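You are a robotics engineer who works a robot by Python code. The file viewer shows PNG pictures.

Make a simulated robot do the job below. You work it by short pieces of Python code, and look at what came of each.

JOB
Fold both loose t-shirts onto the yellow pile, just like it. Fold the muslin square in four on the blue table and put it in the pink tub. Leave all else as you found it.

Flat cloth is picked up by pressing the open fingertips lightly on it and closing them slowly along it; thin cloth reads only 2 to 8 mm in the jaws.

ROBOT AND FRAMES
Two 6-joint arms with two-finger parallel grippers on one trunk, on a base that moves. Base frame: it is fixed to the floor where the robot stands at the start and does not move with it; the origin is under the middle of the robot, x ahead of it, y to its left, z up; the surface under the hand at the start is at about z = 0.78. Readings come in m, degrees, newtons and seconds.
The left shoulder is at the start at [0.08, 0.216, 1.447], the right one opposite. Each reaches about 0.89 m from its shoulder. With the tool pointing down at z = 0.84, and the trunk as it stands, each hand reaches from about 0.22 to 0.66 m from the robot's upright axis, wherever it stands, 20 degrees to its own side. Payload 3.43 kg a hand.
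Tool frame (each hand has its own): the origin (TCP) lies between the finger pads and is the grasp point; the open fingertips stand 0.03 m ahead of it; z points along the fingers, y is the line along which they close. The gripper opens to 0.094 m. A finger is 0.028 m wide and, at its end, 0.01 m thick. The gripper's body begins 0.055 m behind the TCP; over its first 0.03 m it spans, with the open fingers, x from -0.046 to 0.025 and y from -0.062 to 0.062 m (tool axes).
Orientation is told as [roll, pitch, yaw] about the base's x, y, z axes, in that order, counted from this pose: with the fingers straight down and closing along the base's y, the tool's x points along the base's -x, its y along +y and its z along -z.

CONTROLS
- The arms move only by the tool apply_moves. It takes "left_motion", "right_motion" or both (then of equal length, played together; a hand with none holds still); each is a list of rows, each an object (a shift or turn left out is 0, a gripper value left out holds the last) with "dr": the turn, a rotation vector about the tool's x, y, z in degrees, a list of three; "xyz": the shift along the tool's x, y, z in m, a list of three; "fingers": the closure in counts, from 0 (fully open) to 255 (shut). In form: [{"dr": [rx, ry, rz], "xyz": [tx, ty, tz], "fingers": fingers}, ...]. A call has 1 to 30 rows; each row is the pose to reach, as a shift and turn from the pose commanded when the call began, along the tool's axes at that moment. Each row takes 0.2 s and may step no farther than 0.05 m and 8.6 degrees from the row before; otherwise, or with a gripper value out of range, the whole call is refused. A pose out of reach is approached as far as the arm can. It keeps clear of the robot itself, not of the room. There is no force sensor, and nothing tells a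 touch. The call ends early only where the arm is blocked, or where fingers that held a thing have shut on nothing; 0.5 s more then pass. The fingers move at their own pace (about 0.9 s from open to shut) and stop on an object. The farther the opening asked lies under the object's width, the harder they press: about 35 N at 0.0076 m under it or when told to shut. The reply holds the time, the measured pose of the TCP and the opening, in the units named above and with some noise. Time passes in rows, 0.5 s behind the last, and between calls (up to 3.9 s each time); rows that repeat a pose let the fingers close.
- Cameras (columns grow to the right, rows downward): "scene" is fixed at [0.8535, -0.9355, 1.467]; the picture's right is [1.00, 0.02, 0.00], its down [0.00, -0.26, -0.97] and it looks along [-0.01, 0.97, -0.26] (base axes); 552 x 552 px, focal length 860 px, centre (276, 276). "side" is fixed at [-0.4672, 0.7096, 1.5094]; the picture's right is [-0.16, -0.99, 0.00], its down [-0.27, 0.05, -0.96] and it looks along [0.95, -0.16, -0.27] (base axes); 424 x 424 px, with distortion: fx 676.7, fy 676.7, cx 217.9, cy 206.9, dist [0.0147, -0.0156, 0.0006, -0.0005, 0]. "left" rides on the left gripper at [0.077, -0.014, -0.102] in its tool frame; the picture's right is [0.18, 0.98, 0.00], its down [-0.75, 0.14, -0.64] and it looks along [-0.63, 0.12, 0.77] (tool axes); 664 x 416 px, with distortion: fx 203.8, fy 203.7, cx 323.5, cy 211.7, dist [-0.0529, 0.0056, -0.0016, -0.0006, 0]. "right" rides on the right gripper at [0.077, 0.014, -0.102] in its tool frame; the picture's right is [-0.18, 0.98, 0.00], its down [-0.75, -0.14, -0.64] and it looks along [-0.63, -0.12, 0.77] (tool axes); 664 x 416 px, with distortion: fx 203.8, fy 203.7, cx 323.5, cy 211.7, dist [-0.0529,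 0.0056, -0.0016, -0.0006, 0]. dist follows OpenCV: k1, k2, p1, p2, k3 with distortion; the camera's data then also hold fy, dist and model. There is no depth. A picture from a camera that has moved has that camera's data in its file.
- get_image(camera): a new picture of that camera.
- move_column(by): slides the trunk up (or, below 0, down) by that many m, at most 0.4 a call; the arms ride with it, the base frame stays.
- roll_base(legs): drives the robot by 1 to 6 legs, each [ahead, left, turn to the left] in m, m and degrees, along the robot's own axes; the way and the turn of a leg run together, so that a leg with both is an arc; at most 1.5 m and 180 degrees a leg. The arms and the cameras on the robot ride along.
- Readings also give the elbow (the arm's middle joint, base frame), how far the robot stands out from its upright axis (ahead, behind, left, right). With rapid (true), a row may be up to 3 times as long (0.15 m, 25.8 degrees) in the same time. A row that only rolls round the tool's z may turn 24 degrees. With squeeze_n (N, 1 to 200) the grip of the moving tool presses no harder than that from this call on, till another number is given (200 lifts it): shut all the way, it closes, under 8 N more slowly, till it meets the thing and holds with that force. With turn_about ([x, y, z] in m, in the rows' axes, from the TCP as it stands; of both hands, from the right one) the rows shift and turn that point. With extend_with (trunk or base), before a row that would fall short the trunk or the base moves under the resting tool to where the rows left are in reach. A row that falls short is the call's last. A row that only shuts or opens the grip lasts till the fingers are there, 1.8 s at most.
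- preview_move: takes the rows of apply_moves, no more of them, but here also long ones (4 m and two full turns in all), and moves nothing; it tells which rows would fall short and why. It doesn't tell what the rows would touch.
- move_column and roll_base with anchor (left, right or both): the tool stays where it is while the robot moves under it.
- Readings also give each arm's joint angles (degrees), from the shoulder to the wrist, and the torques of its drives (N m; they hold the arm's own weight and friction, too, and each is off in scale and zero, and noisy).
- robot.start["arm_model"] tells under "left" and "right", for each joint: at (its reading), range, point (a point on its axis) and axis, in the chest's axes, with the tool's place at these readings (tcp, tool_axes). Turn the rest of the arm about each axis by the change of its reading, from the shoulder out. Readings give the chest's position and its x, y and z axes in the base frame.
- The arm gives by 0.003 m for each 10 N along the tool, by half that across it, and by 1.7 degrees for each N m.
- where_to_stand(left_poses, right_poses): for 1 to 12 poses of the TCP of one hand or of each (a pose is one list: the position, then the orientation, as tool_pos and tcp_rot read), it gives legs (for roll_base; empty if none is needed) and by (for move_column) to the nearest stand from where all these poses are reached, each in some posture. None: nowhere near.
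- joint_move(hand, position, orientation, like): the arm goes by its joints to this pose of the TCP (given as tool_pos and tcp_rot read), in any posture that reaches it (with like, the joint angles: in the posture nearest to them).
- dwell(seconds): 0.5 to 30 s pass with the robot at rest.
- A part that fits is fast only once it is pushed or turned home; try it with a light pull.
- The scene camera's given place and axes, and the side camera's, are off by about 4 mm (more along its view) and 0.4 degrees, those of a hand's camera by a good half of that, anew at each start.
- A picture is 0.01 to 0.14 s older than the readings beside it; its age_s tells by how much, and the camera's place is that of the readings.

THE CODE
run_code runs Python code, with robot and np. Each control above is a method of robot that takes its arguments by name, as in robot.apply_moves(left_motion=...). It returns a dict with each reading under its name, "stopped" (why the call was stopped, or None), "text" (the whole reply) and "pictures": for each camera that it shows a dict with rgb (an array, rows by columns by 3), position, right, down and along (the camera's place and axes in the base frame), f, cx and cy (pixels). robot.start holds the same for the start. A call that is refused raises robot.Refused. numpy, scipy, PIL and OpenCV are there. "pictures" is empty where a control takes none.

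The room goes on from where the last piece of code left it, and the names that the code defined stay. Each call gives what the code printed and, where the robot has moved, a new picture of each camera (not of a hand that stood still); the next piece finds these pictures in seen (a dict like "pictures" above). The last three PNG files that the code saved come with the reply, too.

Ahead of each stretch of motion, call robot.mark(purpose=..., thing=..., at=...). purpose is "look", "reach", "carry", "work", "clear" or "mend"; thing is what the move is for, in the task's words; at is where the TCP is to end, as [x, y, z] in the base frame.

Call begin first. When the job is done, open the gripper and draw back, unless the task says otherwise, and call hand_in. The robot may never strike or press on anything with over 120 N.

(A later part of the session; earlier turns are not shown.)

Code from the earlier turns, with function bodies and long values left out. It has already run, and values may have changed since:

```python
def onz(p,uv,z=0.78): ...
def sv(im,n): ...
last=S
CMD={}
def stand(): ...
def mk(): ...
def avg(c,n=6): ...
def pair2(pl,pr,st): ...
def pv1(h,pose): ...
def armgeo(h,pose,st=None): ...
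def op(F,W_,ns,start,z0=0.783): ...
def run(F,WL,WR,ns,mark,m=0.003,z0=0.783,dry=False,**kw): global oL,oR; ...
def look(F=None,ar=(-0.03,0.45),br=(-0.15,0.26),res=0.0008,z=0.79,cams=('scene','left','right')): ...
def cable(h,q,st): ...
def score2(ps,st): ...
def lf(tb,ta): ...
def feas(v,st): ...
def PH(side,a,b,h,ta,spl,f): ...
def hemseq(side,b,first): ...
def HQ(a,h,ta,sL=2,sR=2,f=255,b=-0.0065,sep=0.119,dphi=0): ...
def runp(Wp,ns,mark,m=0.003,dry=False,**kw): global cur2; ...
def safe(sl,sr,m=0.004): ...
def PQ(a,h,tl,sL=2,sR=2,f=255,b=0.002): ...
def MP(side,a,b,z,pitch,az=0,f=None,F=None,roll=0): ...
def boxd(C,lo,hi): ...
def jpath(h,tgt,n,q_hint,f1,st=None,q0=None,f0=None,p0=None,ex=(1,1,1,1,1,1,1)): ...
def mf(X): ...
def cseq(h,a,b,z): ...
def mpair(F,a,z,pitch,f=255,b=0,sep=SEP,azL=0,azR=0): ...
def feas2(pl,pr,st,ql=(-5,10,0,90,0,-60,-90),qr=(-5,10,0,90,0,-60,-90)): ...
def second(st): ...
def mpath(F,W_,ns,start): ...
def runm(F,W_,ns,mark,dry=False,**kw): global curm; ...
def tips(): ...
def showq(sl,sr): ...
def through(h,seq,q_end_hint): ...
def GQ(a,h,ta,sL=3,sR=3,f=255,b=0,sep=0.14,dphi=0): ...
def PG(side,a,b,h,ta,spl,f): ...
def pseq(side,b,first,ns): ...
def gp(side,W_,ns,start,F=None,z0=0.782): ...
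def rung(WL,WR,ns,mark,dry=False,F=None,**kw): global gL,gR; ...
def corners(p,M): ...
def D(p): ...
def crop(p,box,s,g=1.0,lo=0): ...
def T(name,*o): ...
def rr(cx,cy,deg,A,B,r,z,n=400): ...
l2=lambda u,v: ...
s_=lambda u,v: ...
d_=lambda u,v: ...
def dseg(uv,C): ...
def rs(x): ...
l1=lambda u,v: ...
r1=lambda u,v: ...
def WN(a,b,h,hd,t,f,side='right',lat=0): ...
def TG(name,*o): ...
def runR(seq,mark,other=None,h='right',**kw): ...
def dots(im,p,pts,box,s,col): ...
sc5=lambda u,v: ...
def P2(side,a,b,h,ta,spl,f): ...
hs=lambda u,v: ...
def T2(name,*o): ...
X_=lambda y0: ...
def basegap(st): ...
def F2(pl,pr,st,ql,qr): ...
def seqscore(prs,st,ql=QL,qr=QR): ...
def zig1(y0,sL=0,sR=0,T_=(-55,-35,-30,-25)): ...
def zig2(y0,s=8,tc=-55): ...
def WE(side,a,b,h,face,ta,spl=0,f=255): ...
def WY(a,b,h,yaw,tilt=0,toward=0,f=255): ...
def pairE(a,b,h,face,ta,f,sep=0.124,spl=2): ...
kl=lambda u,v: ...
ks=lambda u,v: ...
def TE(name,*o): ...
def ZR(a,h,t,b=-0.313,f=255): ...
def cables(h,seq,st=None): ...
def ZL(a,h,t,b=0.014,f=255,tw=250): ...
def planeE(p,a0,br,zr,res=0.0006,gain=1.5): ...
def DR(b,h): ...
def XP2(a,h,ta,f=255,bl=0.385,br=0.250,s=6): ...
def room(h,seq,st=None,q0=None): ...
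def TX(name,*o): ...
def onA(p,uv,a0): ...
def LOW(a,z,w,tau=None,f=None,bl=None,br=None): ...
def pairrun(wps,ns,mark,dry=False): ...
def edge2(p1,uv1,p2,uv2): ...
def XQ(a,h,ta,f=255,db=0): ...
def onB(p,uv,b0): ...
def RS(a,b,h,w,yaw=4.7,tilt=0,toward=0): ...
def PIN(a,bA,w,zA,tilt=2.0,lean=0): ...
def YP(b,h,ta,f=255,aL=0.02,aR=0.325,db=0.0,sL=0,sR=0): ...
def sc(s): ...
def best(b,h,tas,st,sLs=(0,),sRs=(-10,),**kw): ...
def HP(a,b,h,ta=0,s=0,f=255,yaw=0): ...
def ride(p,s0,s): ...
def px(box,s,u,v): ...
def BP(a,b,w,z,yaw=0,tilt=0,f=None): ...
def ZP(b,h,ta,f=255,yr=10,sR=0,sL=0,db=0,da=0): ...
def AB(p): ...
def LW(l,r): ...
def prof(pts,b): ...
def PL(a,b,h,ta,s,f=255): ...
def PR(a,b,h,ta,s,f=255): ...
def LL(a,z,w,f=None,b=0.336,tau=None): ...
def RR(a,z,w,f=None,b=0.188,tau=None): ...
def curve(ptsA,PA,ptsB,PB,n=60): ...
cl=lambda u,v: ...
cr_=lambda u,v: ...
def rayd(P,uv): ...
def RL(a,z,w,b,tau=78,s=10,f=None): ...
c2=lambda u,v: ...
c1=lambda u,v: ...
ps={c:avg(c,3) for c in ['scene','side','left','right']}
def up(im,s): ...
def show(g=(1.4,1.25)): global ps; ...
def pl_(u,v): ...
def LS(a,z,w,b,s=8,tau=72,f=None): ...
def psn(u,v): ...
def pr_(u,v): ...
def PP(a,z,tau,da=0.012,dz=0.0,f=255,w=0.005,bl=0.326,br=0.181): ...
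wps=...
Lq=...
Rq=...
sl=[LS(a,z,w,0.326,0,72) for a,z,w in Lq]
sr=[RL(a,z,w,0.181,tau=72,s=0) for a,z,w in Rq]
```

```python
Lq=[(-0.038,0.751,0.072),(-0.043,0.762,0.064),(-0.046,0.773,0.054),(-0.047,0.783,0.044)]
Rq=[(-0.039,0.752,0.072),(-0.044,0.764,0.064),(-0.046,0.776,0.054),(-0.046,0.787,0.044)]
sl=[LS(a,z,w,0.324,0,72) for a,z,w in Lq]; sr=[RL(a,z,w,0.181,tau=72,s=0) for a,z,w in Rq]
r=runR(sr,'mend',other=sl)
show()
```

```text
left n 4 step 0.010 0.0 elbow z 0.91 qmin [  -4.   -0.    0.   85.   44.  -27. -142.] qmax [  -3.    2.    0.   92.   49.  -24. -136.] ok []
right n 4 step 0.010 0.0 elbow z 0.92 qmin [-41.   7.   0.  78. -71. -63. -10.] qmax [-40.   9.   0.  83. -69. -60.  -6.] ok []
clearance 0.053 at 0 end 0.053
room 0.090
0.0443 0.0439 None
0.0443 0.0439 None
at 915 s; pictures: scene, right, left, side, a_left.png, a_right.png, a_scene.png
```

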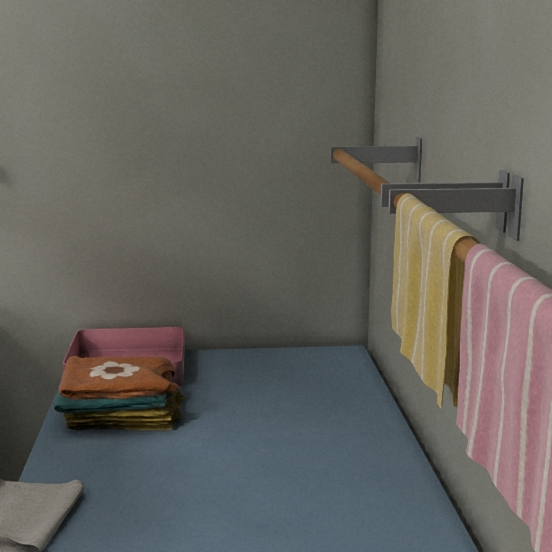

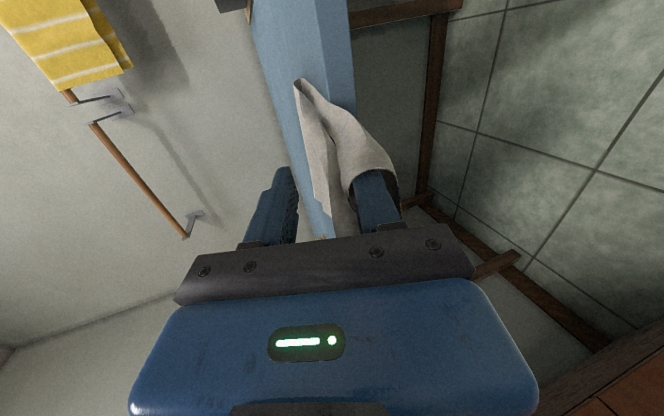

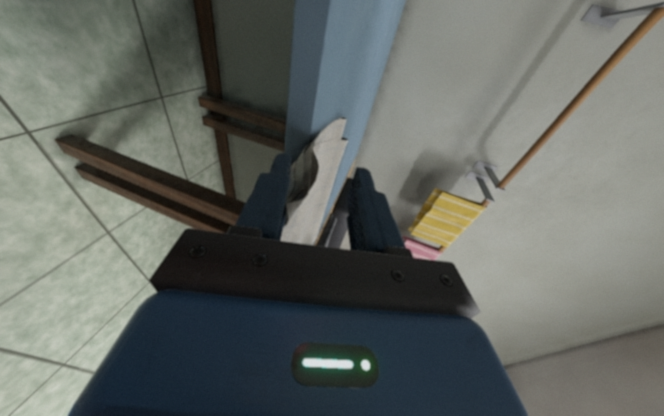

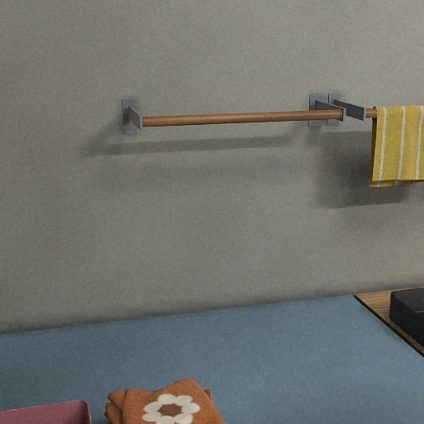

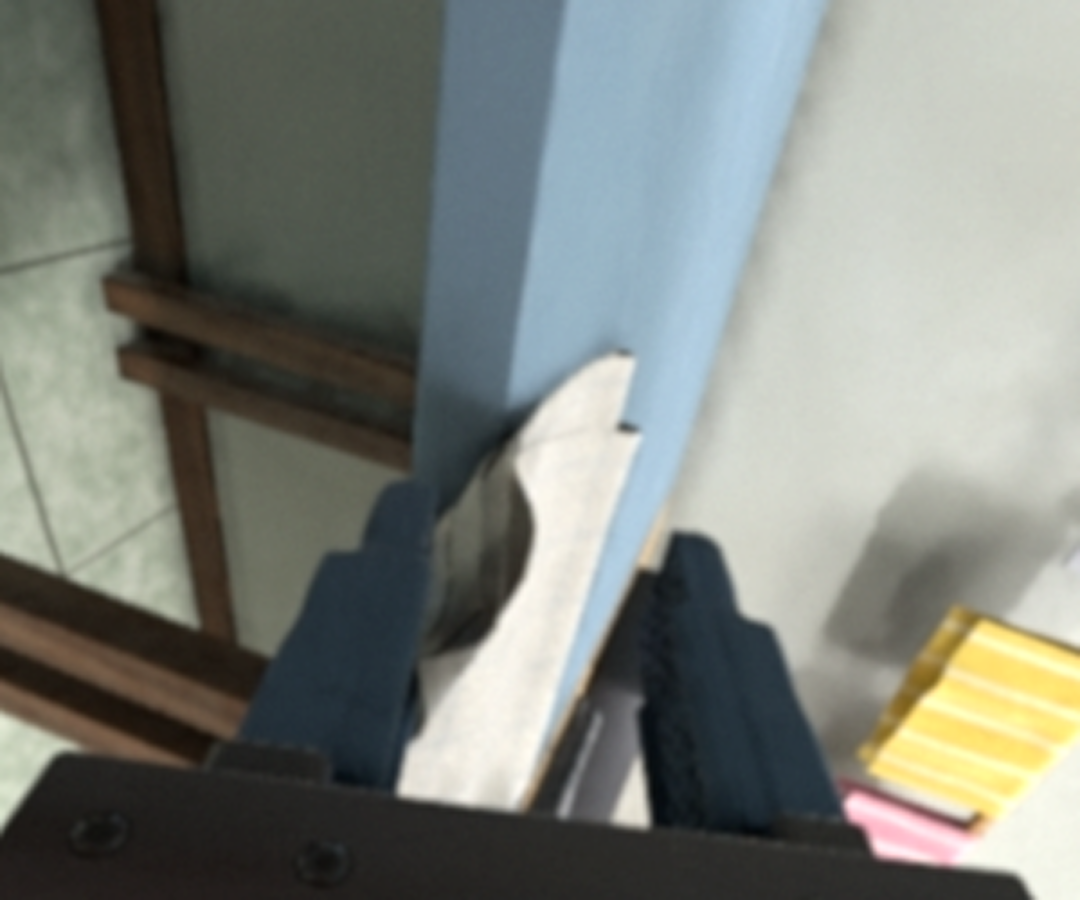

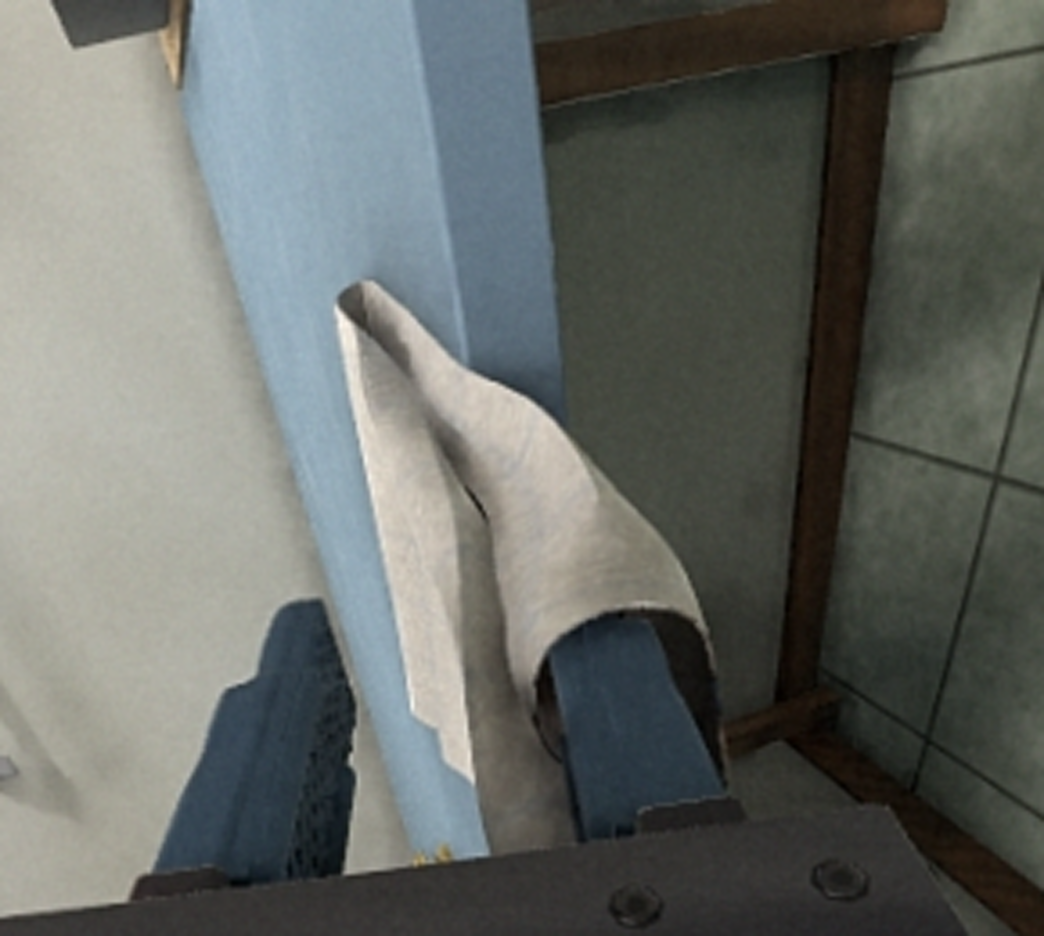

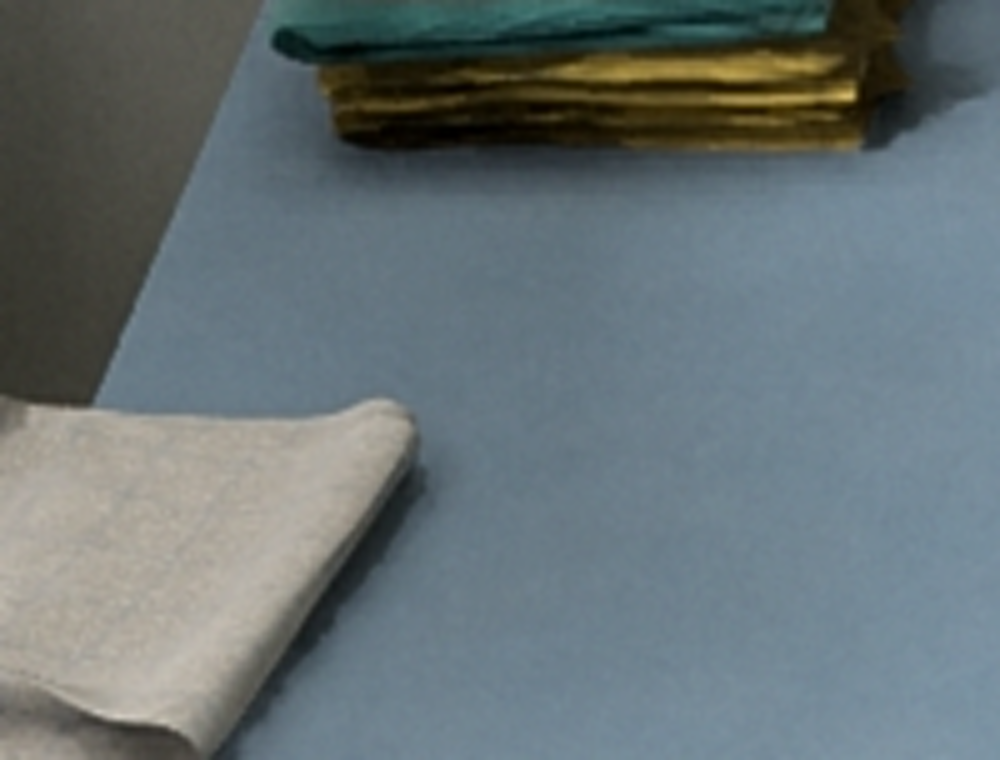

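```python
L_=avg('left',10); R_=avg('right',6); S_=ps['scene']
sv(crop(L_,(260,115,370,250),7.5,2.0),'a_left.png')
sv(crop(R_,(290,130,410,250),8,1.6),'a_right.png')
def onplane(P,uv,p0,n):
    d=rayd(P,uv); d=np.array(d).reshape(-1)[:3]; o=np.array(P['position']); t=np.dot(p0-o,n)/np.dot(d,n); return o+t*d
pL,RLm=CMD['left'][:2]; pR,RRm=CMD['right'][:2]
print(rayd(L_,(300,200)))
def toolpt(P,uv,p,R,y):
    q=onplane(P,uv,p+R[:,1]*y,R[:,1]); return np.round(R.T@(q-p),4)
for uv in [(420,655),(432,530),(430,600),(422,720)]:
    print(uv,[toolpt(L_,pl_(*uv),pL,RLm,y) for y in (-0.02,-0.016)])
for uv in [(470,620),(490,850),(575,840),(460,500)]:
    print(uv,[np.round(AB(onz(R_,pr_(*uv),z)[0]),3) for z in (0.785,0.795)])
for nm,(u,v) in dict(edge=(95,407),far=(385,400),far2=(416,440),near=(205,756),fold=(0,680)).items():
    print(nm,[np.round(AB(onz(S_,psn(u,v),z)[0]),3) for z in (0.783,0.79,0.797)])
```

```text
(array([0.2383, 0.393 , 0.8304]), array([ 0.7777968 , -0.58024984, -0.24154144]))
(420, 655) [array([ 0.0745, -0.02  , -0.1036]), array([ 0.0762, -0.016 , -0.1037])]
(432, 530) [array([ 0.0745, -0.02  , -0.1036]), array([ 0.0762, -0.016 , -0.1037])]
(430, 600) [array([ 0.0745, -0.02  , -0.1036]), array([ 0.0762, -0.016 , -0.1037])]
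(422, 720) [array([ 0.0745, -0.02  , -0.1036]), array([ 0.0762, -0.016 , -0.1037])]
(470, 620) [array([0.025, 0.215, 0.785]), array([-0.014,  0.192,  0.795])]
(490, 850) [array([0.07 , 0.363, 0.785]), array([0.022, 0.311, 0.795])]
(575, 840) [array([-0.043,  0.25 ,  0.785]), array([-0.069,  0.22 ,  0.795])]
(460, 500) [array([0.012, 0.172, 0.785]), array([-0.025,  0.159,  0.795])]
edge [array([0.003, 0.348, 0.783]), array([0.006, 0.335, 0.79 ]), array([0.01 , 0.322, 0.797])]
far [array([0.098, 0.347, 0.783]), array([0.1  , 0.334, 0.79 ]), array([0.102, 0.32 , 0.797])]
far2 [array([0.112, 0.319, 0.783]), array([0.114, 0.306, 0.79 ]), array([0.116, 0.292, 0.797])]
near [array([0.079, 0.137, 0.783]), array([0.082, 0.126, 0.79 ]), array([0.084, 0.114, 0.797])]
fold [array([0.011, 0.181, 0.783]), array([0.015, 0.169, 0.79 ]), array([0.018, 0.158, 0.797])]
at 915 s; pictures: a_left.png, a_right.png
```

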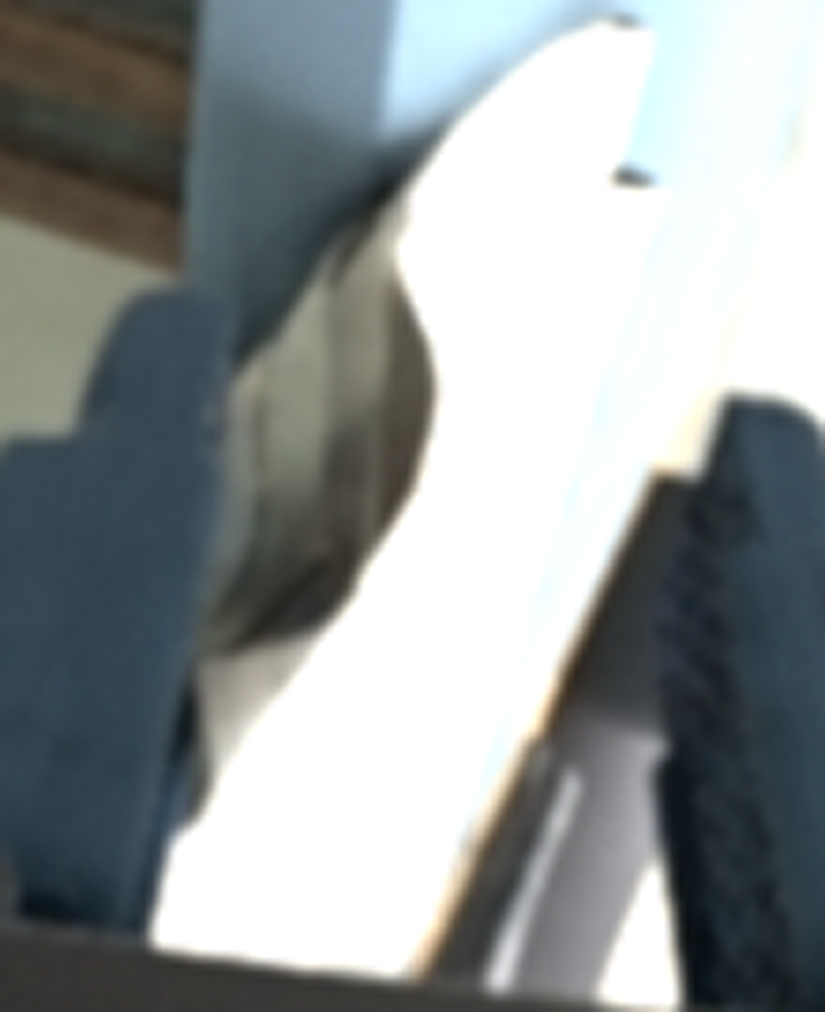

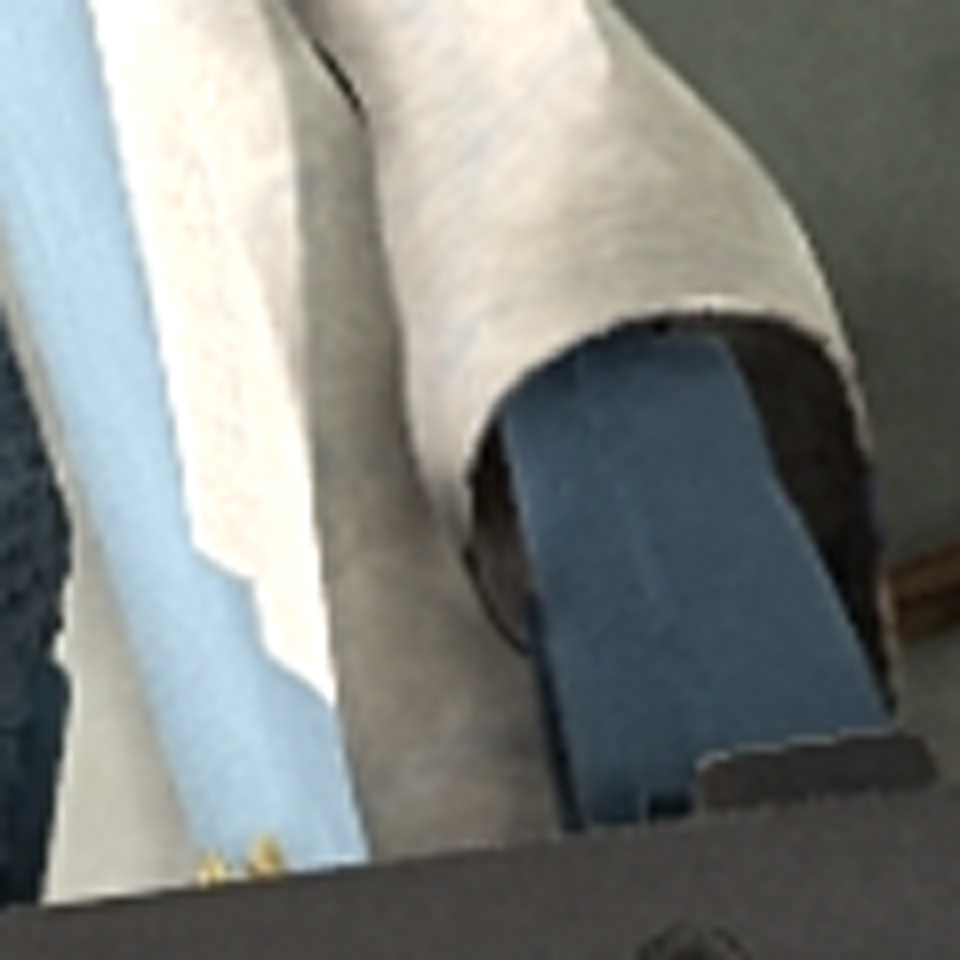

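```python
for uv in [(515,455),(535,530),(522,580),(490,630),(450,685),(420,735),(400,785),(420,655)]:
    print(uv,[np.round(onB(L_,pl_(*uv),b0),3) for b0 in (0.34,0.33,0.32,0.30,0.28,0.25)])
def proj(P,X):
    import cv2
    X=np.atleast_2d(X); c=np.stack([(X-P['position'])@np.array(P[k]) for k in ('right','down','along')],1)
    Km=np.array([[P['f'],0,P['cx']],[0,P.get('fy',P['f']),P['cy']],[0,0,1]])
    return cv2.projectPoints(c,np.zeros(3),np.zeros(3),Km,np.array(P.get('dist',[0,0,0,0,0]),float))[0][:,0]
p,Rm=CMD['left'][:2]
for zt in (0.03,0.015,0.0,-0.015,-0.03):
    print(zt,[np.round((proj(L_,p+Rm@np.array([xt,-0.022,zt]))[0]-[170,20])*3.6) for xt in (0.014,0,-0.014)])
sv(crop(L_,(260,115,370,250),7.5,1.25),'a_left.png')
```

```text
(515, 455) [array([-0.028,  0.788]), array([-0.008,  0.782]), array([0.013, 0.775]), array([0.054, 0.763]), array([0.095, 0.75 ]), array([0.157, 0.732])]
(535, 530) [array([-0.054,  0.802]), array([-0.037,  0.798]), array([-0.021,  0.793]), array([0.013, 0.785]), array([0.046, 0.776]), array([0.097, 0.764])]
(522, 580) [array([-0.07 ,  0.805]), array([-0.056,  0.802]), array([-0.042,  0.798]), array([-0.013,  0.79 ]), array([0.016, 0.783]), array([0.059, 0.772])]
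(490, 630) [array([-0.085,  0.806]), array([-0.073,  0.802]), array([-0.061,  0.798]), array([-0.036,  0.791]), array([-0.012,  0.784]), array([0.024, 0.773])]
(450, 685) [array([-0.099,  0.805]), array([-0.089,  0.802]), array([-0.079,  0.798]), array([-0.059,  0.791]), array([-0.038,  0.783]), array([-0.008,  0.772])]
(420, 735) [array([-0.109,  0.806]), array([-0.101,  0.802]), array([-0.092,  0.799]), array([-0.075,  0.792]), array([-0.057,  0.784]), array([-0.032,  0.774])]
(400, 785) [array([-0.118,  0.807]), array([-0.11 ,  0.804]), array([-0.103,  0.801]), array([-0.088,  0.794]), array([-0.073,  0.787]), array([-0.051,  0.777])]
(420, 655) [array([-0.096,  0.799]), array([-0.085,  0.795]), array([-0.074,  0.79 ]), array([-0.053,  0.781]), array([-0.032,  0.772]), array([0.   , 0.758])]
0.03 [array([454., 489.]), array([447., 552.]), array([441., 608.])]
0.015 [array([445., 525.]), array([438., 591.]), array([432., 649.])]
0.0 [array([435., 568.]), array([428., 637.]), array([422., 697.])]
-0.015 [array([422., 620.]), array([416., 692.]), array([411., 754.])]
-0.03 [array([406., 685.]), array([401., 760.]), array([396., 823.])]
at 915 s; pictures: a_left.png
```

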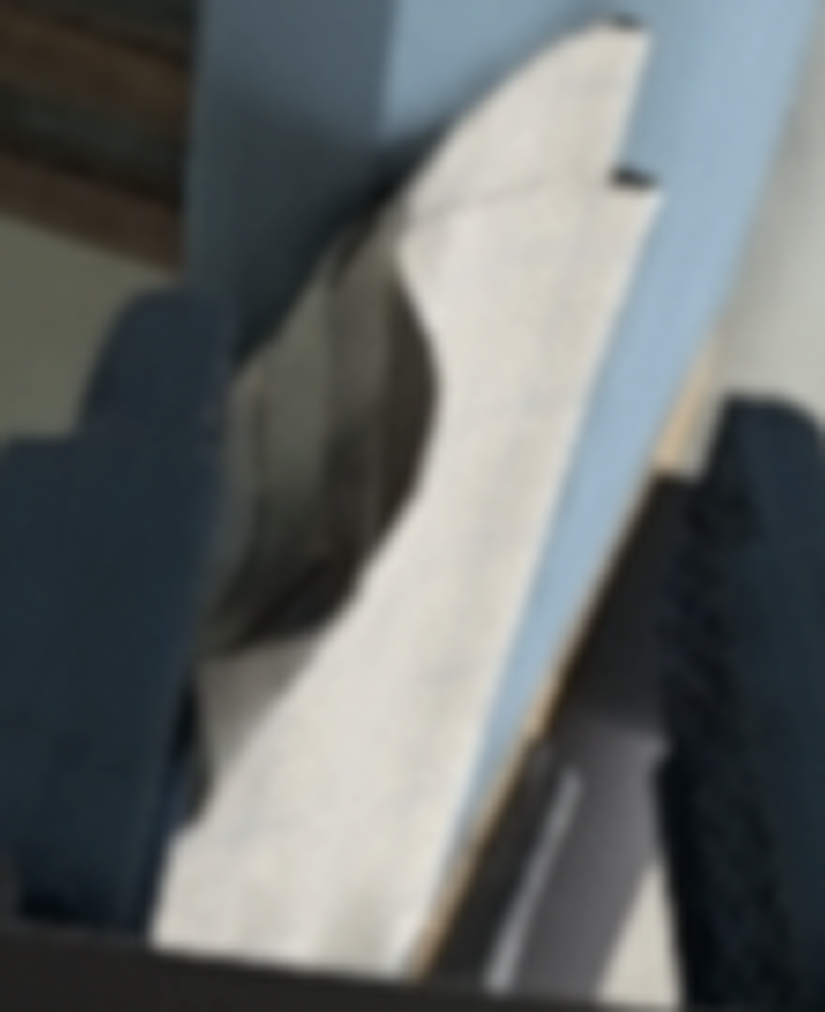

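```python
l0=LS(-0.046,0.785,0.005,0.323,0,72,f=255)
sl=[LS(-0.046,0.784,0.03,0.323,0,72),LS(-0.046,0.785,0.016,0.323,0,72),l0,l0,l0]+[LS(a,z,0.005,b,0,72,f=255) for a,z,b in [(-0.052,0.786,0.324),(-0.061,0.788,0.326),(-0.070,0.790,0.328),(-0.076,0.791,0.329)]]
r0=RL(-0.046,0.787,0.044,0.181,tau=72,s=0)
sr=[r0]*4+[RL(a,z,0.044,0.181,tau=72,s=0) for a,z in [(-0.050,0.788),(-0.057,0.790),(-0.065,0.792),(-0.072,0.794),(-0.077,0.795)]]
r=runR(sl,'mend',other=sr,h='left')
show()
```

```text
left n 9 step 0.009 0.0 elbow z 0.91 qmin [  -4.   -5.    0.   89.   46.  -28. -143.] qmax [  -1.   -1.    0.   95.   50.  -25. -138.] ok []
right n 9 step 0.008 0.0 elbow z 0.91 qmin [-45.   5.   0.  83. -69. -67. -11.] qmax [-41.   7.   0.  88. -69. -63. -10.] ok []
clearance 0.052 at 0 end 0.059
room 0.071
0.0059 0.0439 None
0.0059 0.0439 None
at 919 s; pictures: scene, right, left, side, a_left.png, a_right.png, a_scene.png
```

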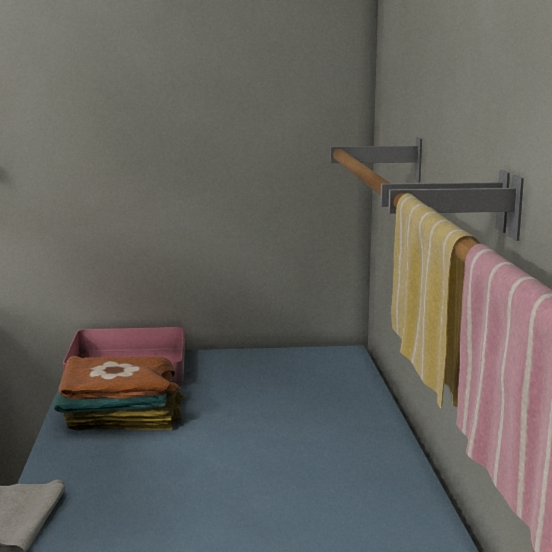

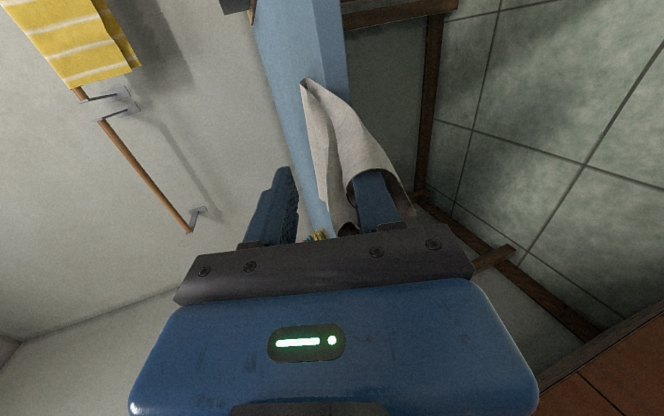

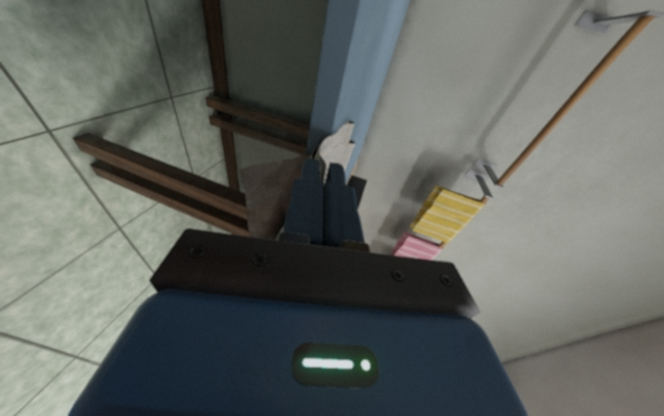

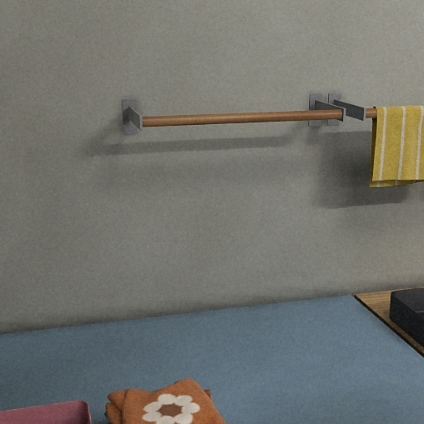

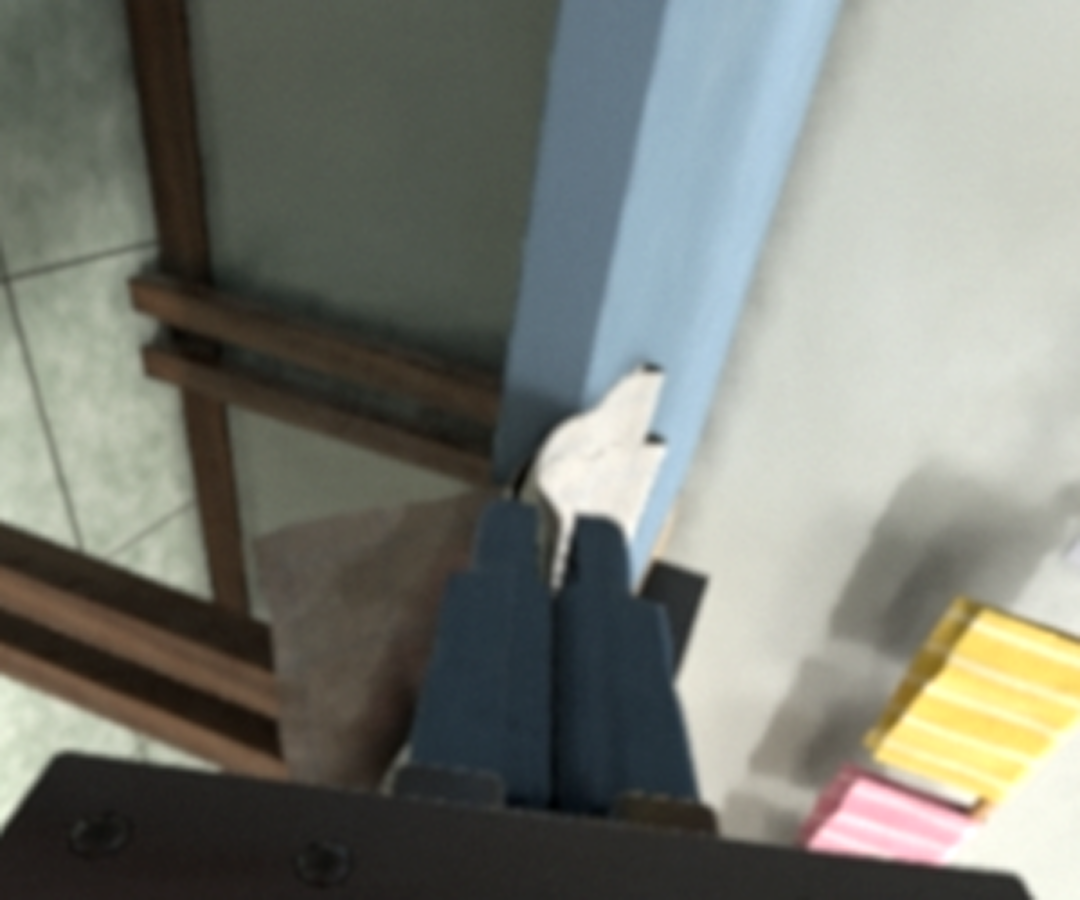

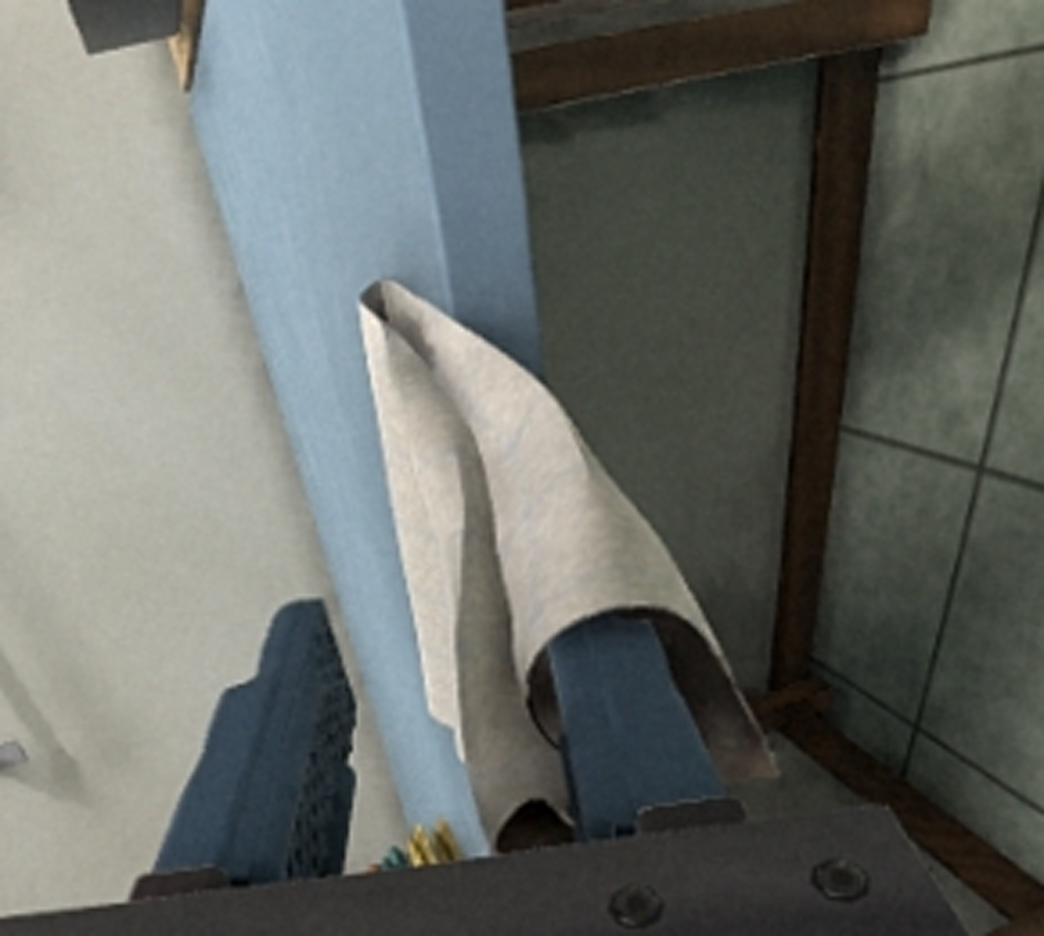

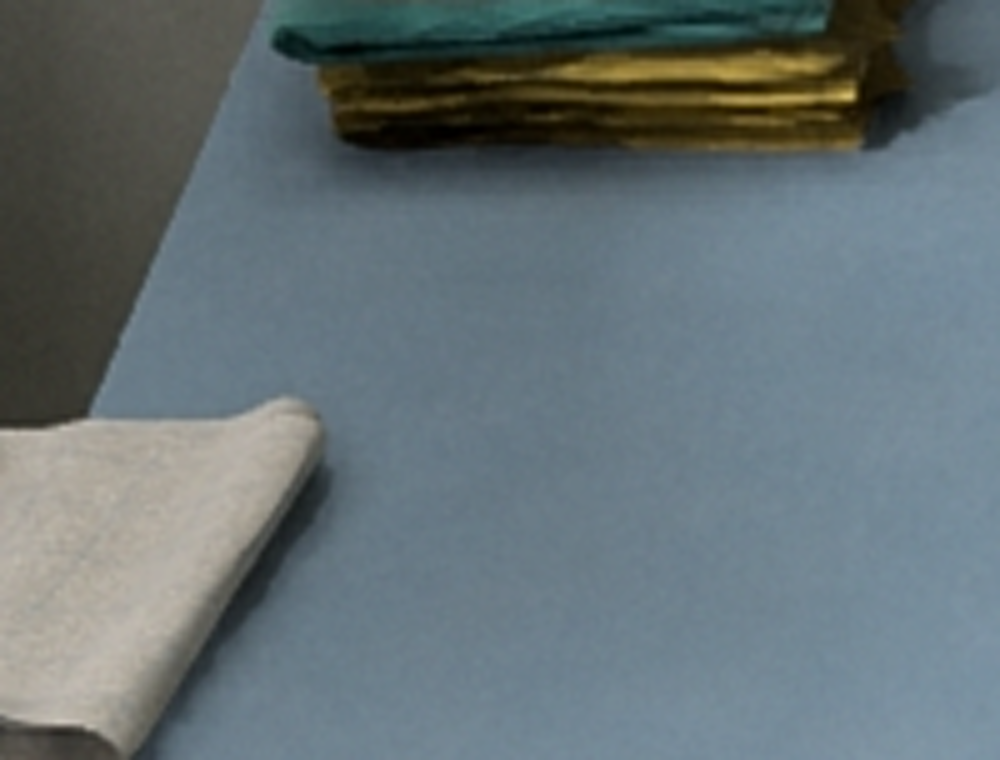

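```python
L_=avg('left',6); R_=avg('right',6); S_=ps['scene']
p,Rm=CMD['right'][:2]
print(Rm[:,1])
for zt in (0.03,0.015,0.0,-0.015,-0.03):
    print(zt,[np.round((proj(R_,p+Rm@np.array([xt,0.022,zt]))[0]-[200,0])*3.6) for xt in (0.014,0,-0.014,-0.028)])
def tp(P,uv,p,R,ax,val):
    o,d=rayd(P,uv); n=R[:,ax]; t=(np.dot(p-o,n)+val)/np.dot(d,n); return np.round(R.T@(o+t*d-p),4)
for uv in [(535,800),(497,850),(572,822)]:
    print(uv,[tp(R_,pr_(*uv),p,Rm,0,x) for x in (0.0,-0.01,-0.02,-0.03,-0.045)])
TX('L1 corner',(L_,pl_(255,540)),(R_,pr_(778,775)))
for nm,(u,v) in dict(edge=(88,418),far=(285,398),far2=(324,432),near=(125,758)).items():
    print(nm,[np.round(AB(onz(S_,psn(u,v),z)[0]),3) for z in (0.783,0.79,0.797)])
sv(crop(R_,(310,150,430,250),8,1.9),'a_right.png')
```

```text
[-0.30797789 -0.02532039 -0.95105652]
0.03 [array([538., 560.]), array([546., 623.]), array([552., 679.]), array([558., 730.])]
0.015 [array([547., 596.]), array([554., 662.]), array([561., 721.]), array([566., 772.])]
0.0 [array([557., 640.]), array([564., 709.]), array([570., 769.]), array([576., 822.])]
-0.015 [array([569., 692.]), array([576., 764.]), array([582., 826.]), array([587., 879.])]
-0.03 [array([584., 758.]), array([590., 832.]), array([595., 894.]), array([600., 947.])]
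(535, 800) [array([ 0.    ,  0.0146, -0.0214]), array([-0.01  ,  0.0145, -0.0108]), array([-0.02  ,  0.0144, -0.0001]), array([-0.03  ,  0.0143,  0.0105]), array([-0.045 ,  0.0141,  0.0265])]
(497, 850) [array([ 0.    ,  0.0083, -0.0308]), array([-0.01  ,  0.0073, -0.0213]), array([-0.02  ,  0.0064, -0.0119]), array([-0.03  ,  0.0055, -0.0024]), array([-0.045 ,  0.0041,  0.0118])]
(572, 822) [array([-0.    ,  0.0195, -0.0272]), array([-0.01  ,  0.02  , -0.0172]), array([-0.02  ,  0.0206, -0.0073]), array([-0.03  ,  0.0211,  0.0026]), array([-0.045 ,  0.0219,  0.0175])]
L1 corner [[-0.0466  0.2887]] 0.7017 [0.0028, 0.0028]
edge [array([0.002, 0.341, 0.783]), array([0.006, 0.328, 0.79 ]), array([0.009, 0.314, 0.797])]
far [array([0.064, 0.351, 0.783]), array([0.067, 0.337, 0.79 ]), array([0.07 , 0.324, 0.797])]
far2 [array([0.081, 0.326, 0.783]), array([0.084, 0.313, 0.79 ]), array([0.086, 0.3  , 0.797])]
near [array([0.056, 0.137, 0.783]), array([0.059, 0.126, 0.79 ]), array([0.062, 0.115, 0.797])]
at 919 s; pictures: a_right.png
```

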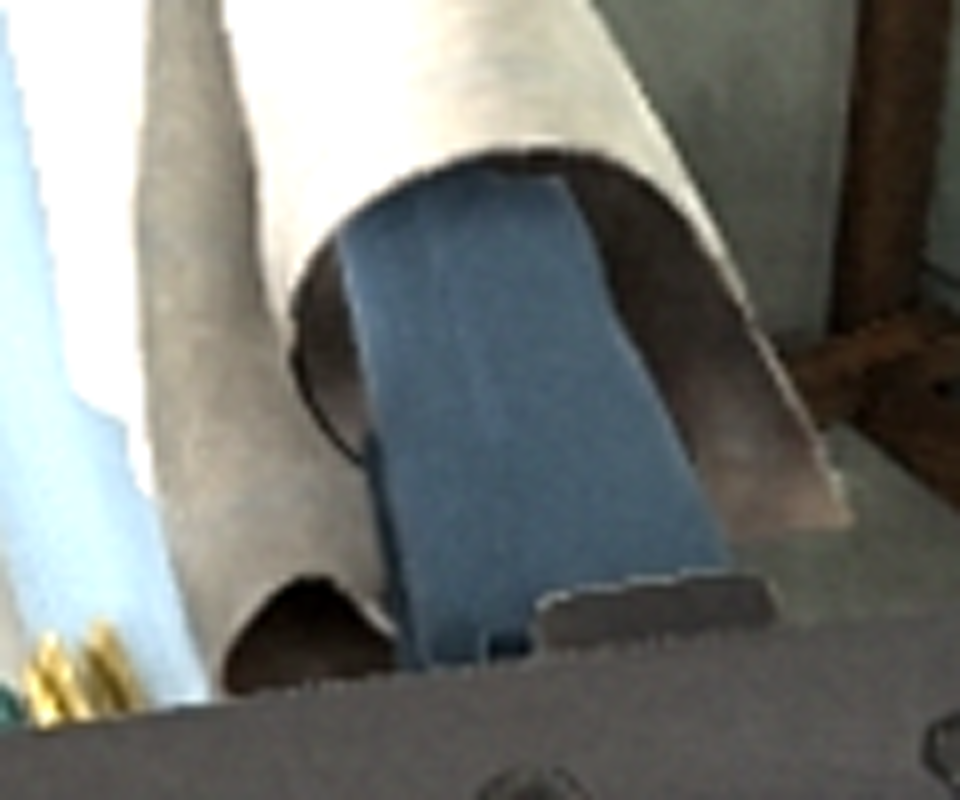

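```python
r1=RL(-0.077,0.795,0.005,0.185,tau=72,s=0,f=255)
l1=LS(-0.076,0.791,0.005,0.329,0,72,f=255)
sr=[RL(-0.077,0.795,0.03,0.183,tau=72,s=0),RL(-0.077,0.795,0.015,0.185,tau=72,s=0),r1,r1,r1]
sl=[l1]*5
for d,dz in [(0.006,0.004),(0.015,0.008),(0.025,0.011),(0.035,0.012)]:
    sl.append(LS(-0.076+d*0.85,0.791+dz+0.002,0.005,0.329-d*0.15,0,72,f=255)); sr.append(RL(-0.077+d,0.795+dz,0.005,0.185,tau=72,s=0,f=255))
r=runR(sr,'mend',other=sl)
show()
```

```text
left n 9 step 0.009 0.0 elbow z 0.91 qmin [  -3.   -5.    0.   93.   44.  -28. -143.] qmax [  -1.   -1.    0.   95.   50.  -28. -136.] ok []
right n 9 step 0.010 0.0 elbow z 0.91 qmin [-46.   5.   0.  83. -71. -67. -10.] qmax [-42.   7.   0.  86. -69. -63.  -7.] ok []
clearance 0.048 at 8 end 0.048
room 0.071
0.0057 0.0067 None
0.0057 0.0067 None
at 927 s; pictures: scene, right, left, side, a_left.png, a_right.png, a_scene.png
```

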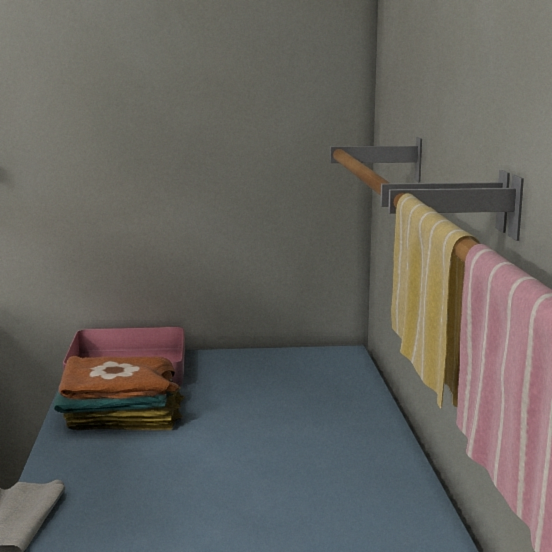

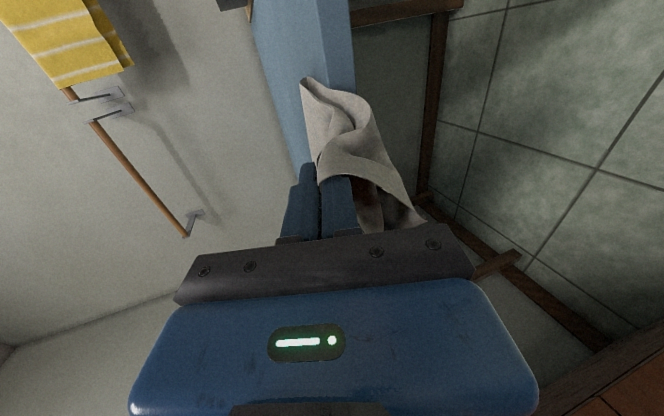

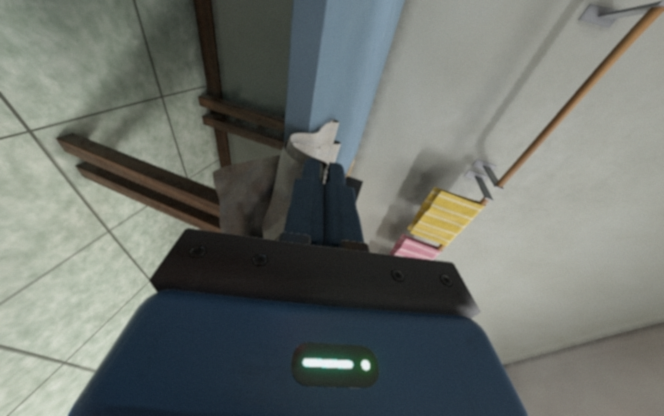

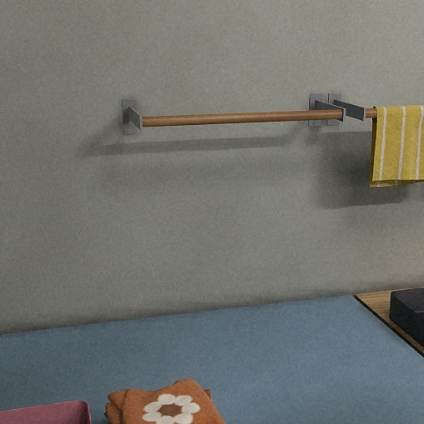

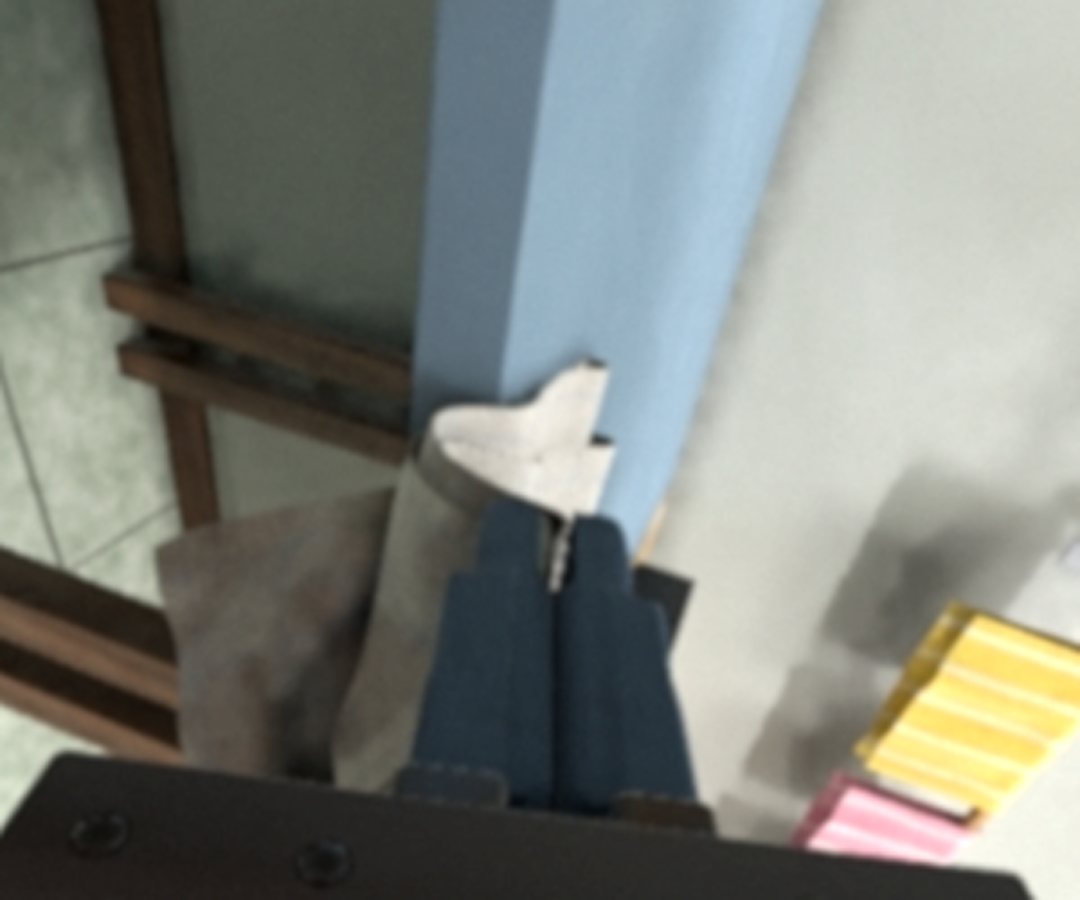

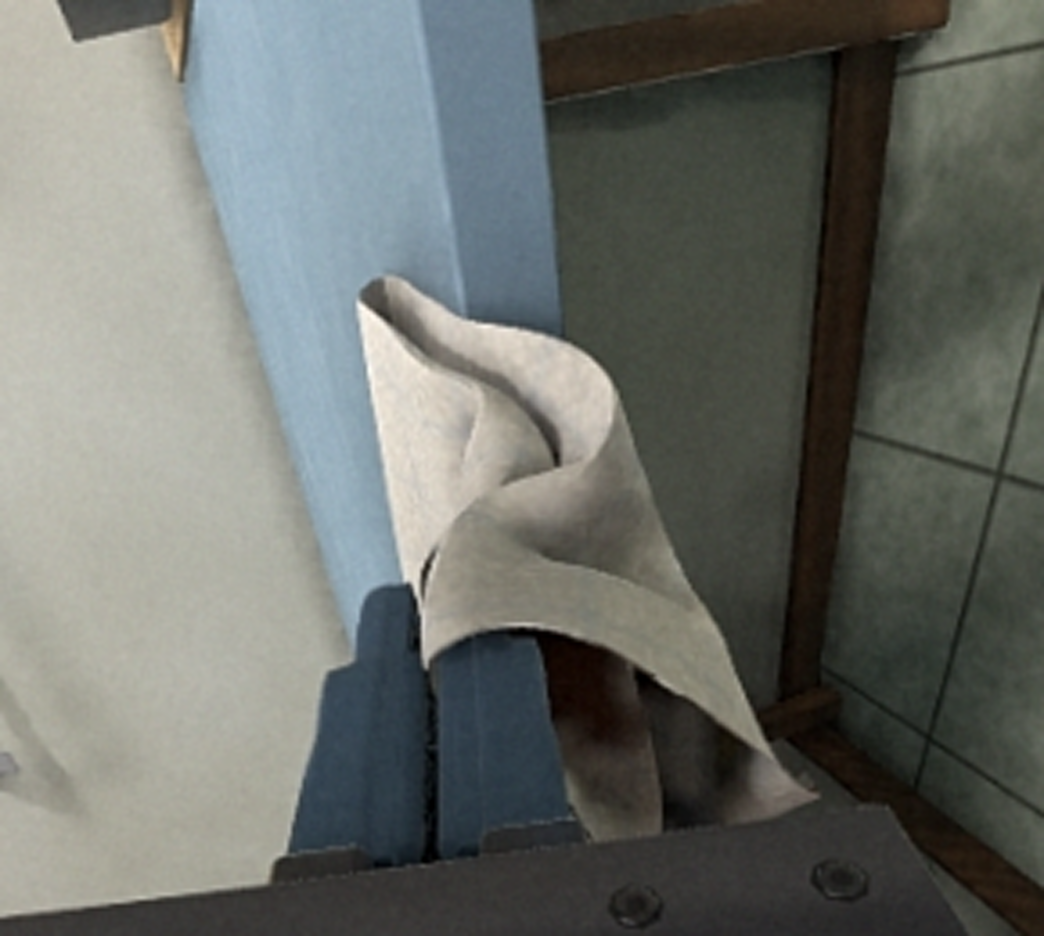

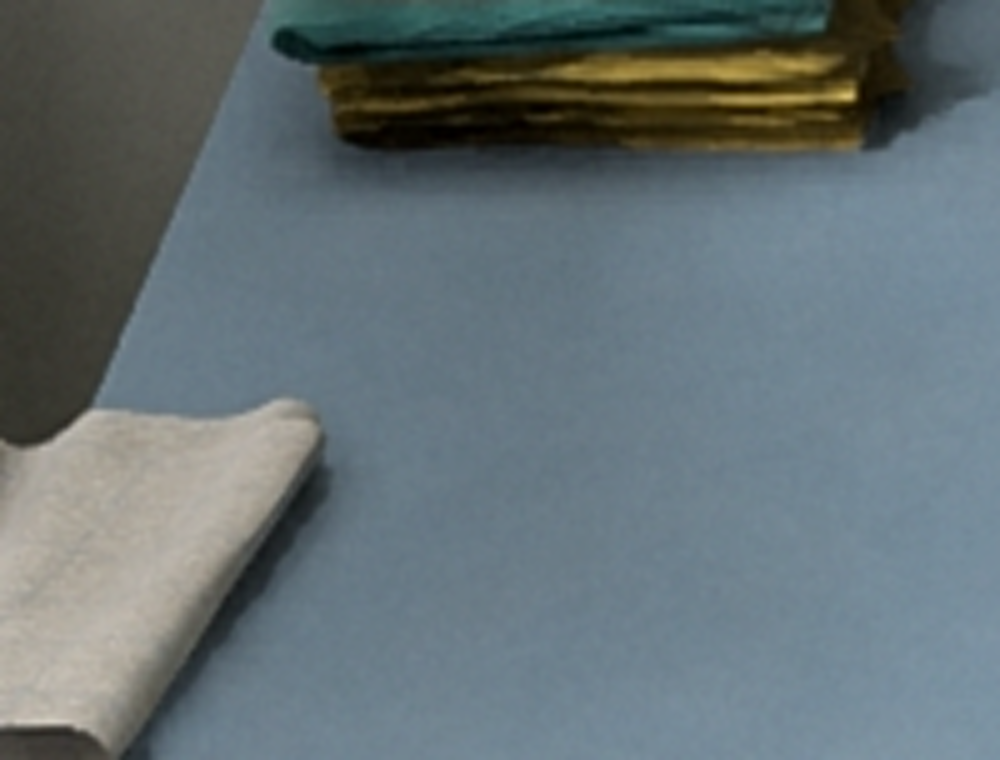

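```python
def P2(al,zl,ar,zr,tau,bl=0.32,br=0.185,f=255,w=0.005,sl_=0,sr_=0):
    return (LS(al,zl,w,bl,sl_,tau,f=f), RL(ar,zr,w,br,tau=tau,s=sr_,f=f))
st=stand()
for a,z,tau in [(-0.025,0.845,62),(0.01,0.852,52),(0.04,0.84,46),(0.052,0.803,44),(0.11,0.803,44),(0.17,0.803,44),(0.17,0.803,50),(0.17,0.803,38),(0.10,0.85,44),(0.04,0.80,50)]:
    print(a,z,tau,feas2(*P2(a,z,a-0.01,z,tau),st))
print(last['left_joint torques'],last['right_joint torques'])
```

```text
-0.025 0.845 62 ok  44/ 61/107
0.01 0.852 52 ok  44/ 76/115
0.04 0.84 46 ok  44/ 86/ 93
0.052 0.803 44 ok  44/ 89/ 58
0.11 0.803 44 ok  44/ 99/ 43
0.17 0.803 44 ok  44/107/ 43
0.17 0.803 50 ok  44/105/ 32
0.17 0.803 38 e13 42/109/ 53
0.1 0.85 44 ok  44/ 97/ 90
0.04 0.8 50 ok  44/ 84/ 59
[0.46, 8.32, -0.09, 7.08, 0.42, 0.58, -0.04] [-1.6, 6.37, -0.04, 4.37, -1.38, 0.48, 0.06]
at 927 s; pictures: none, as the robot has not moved
```

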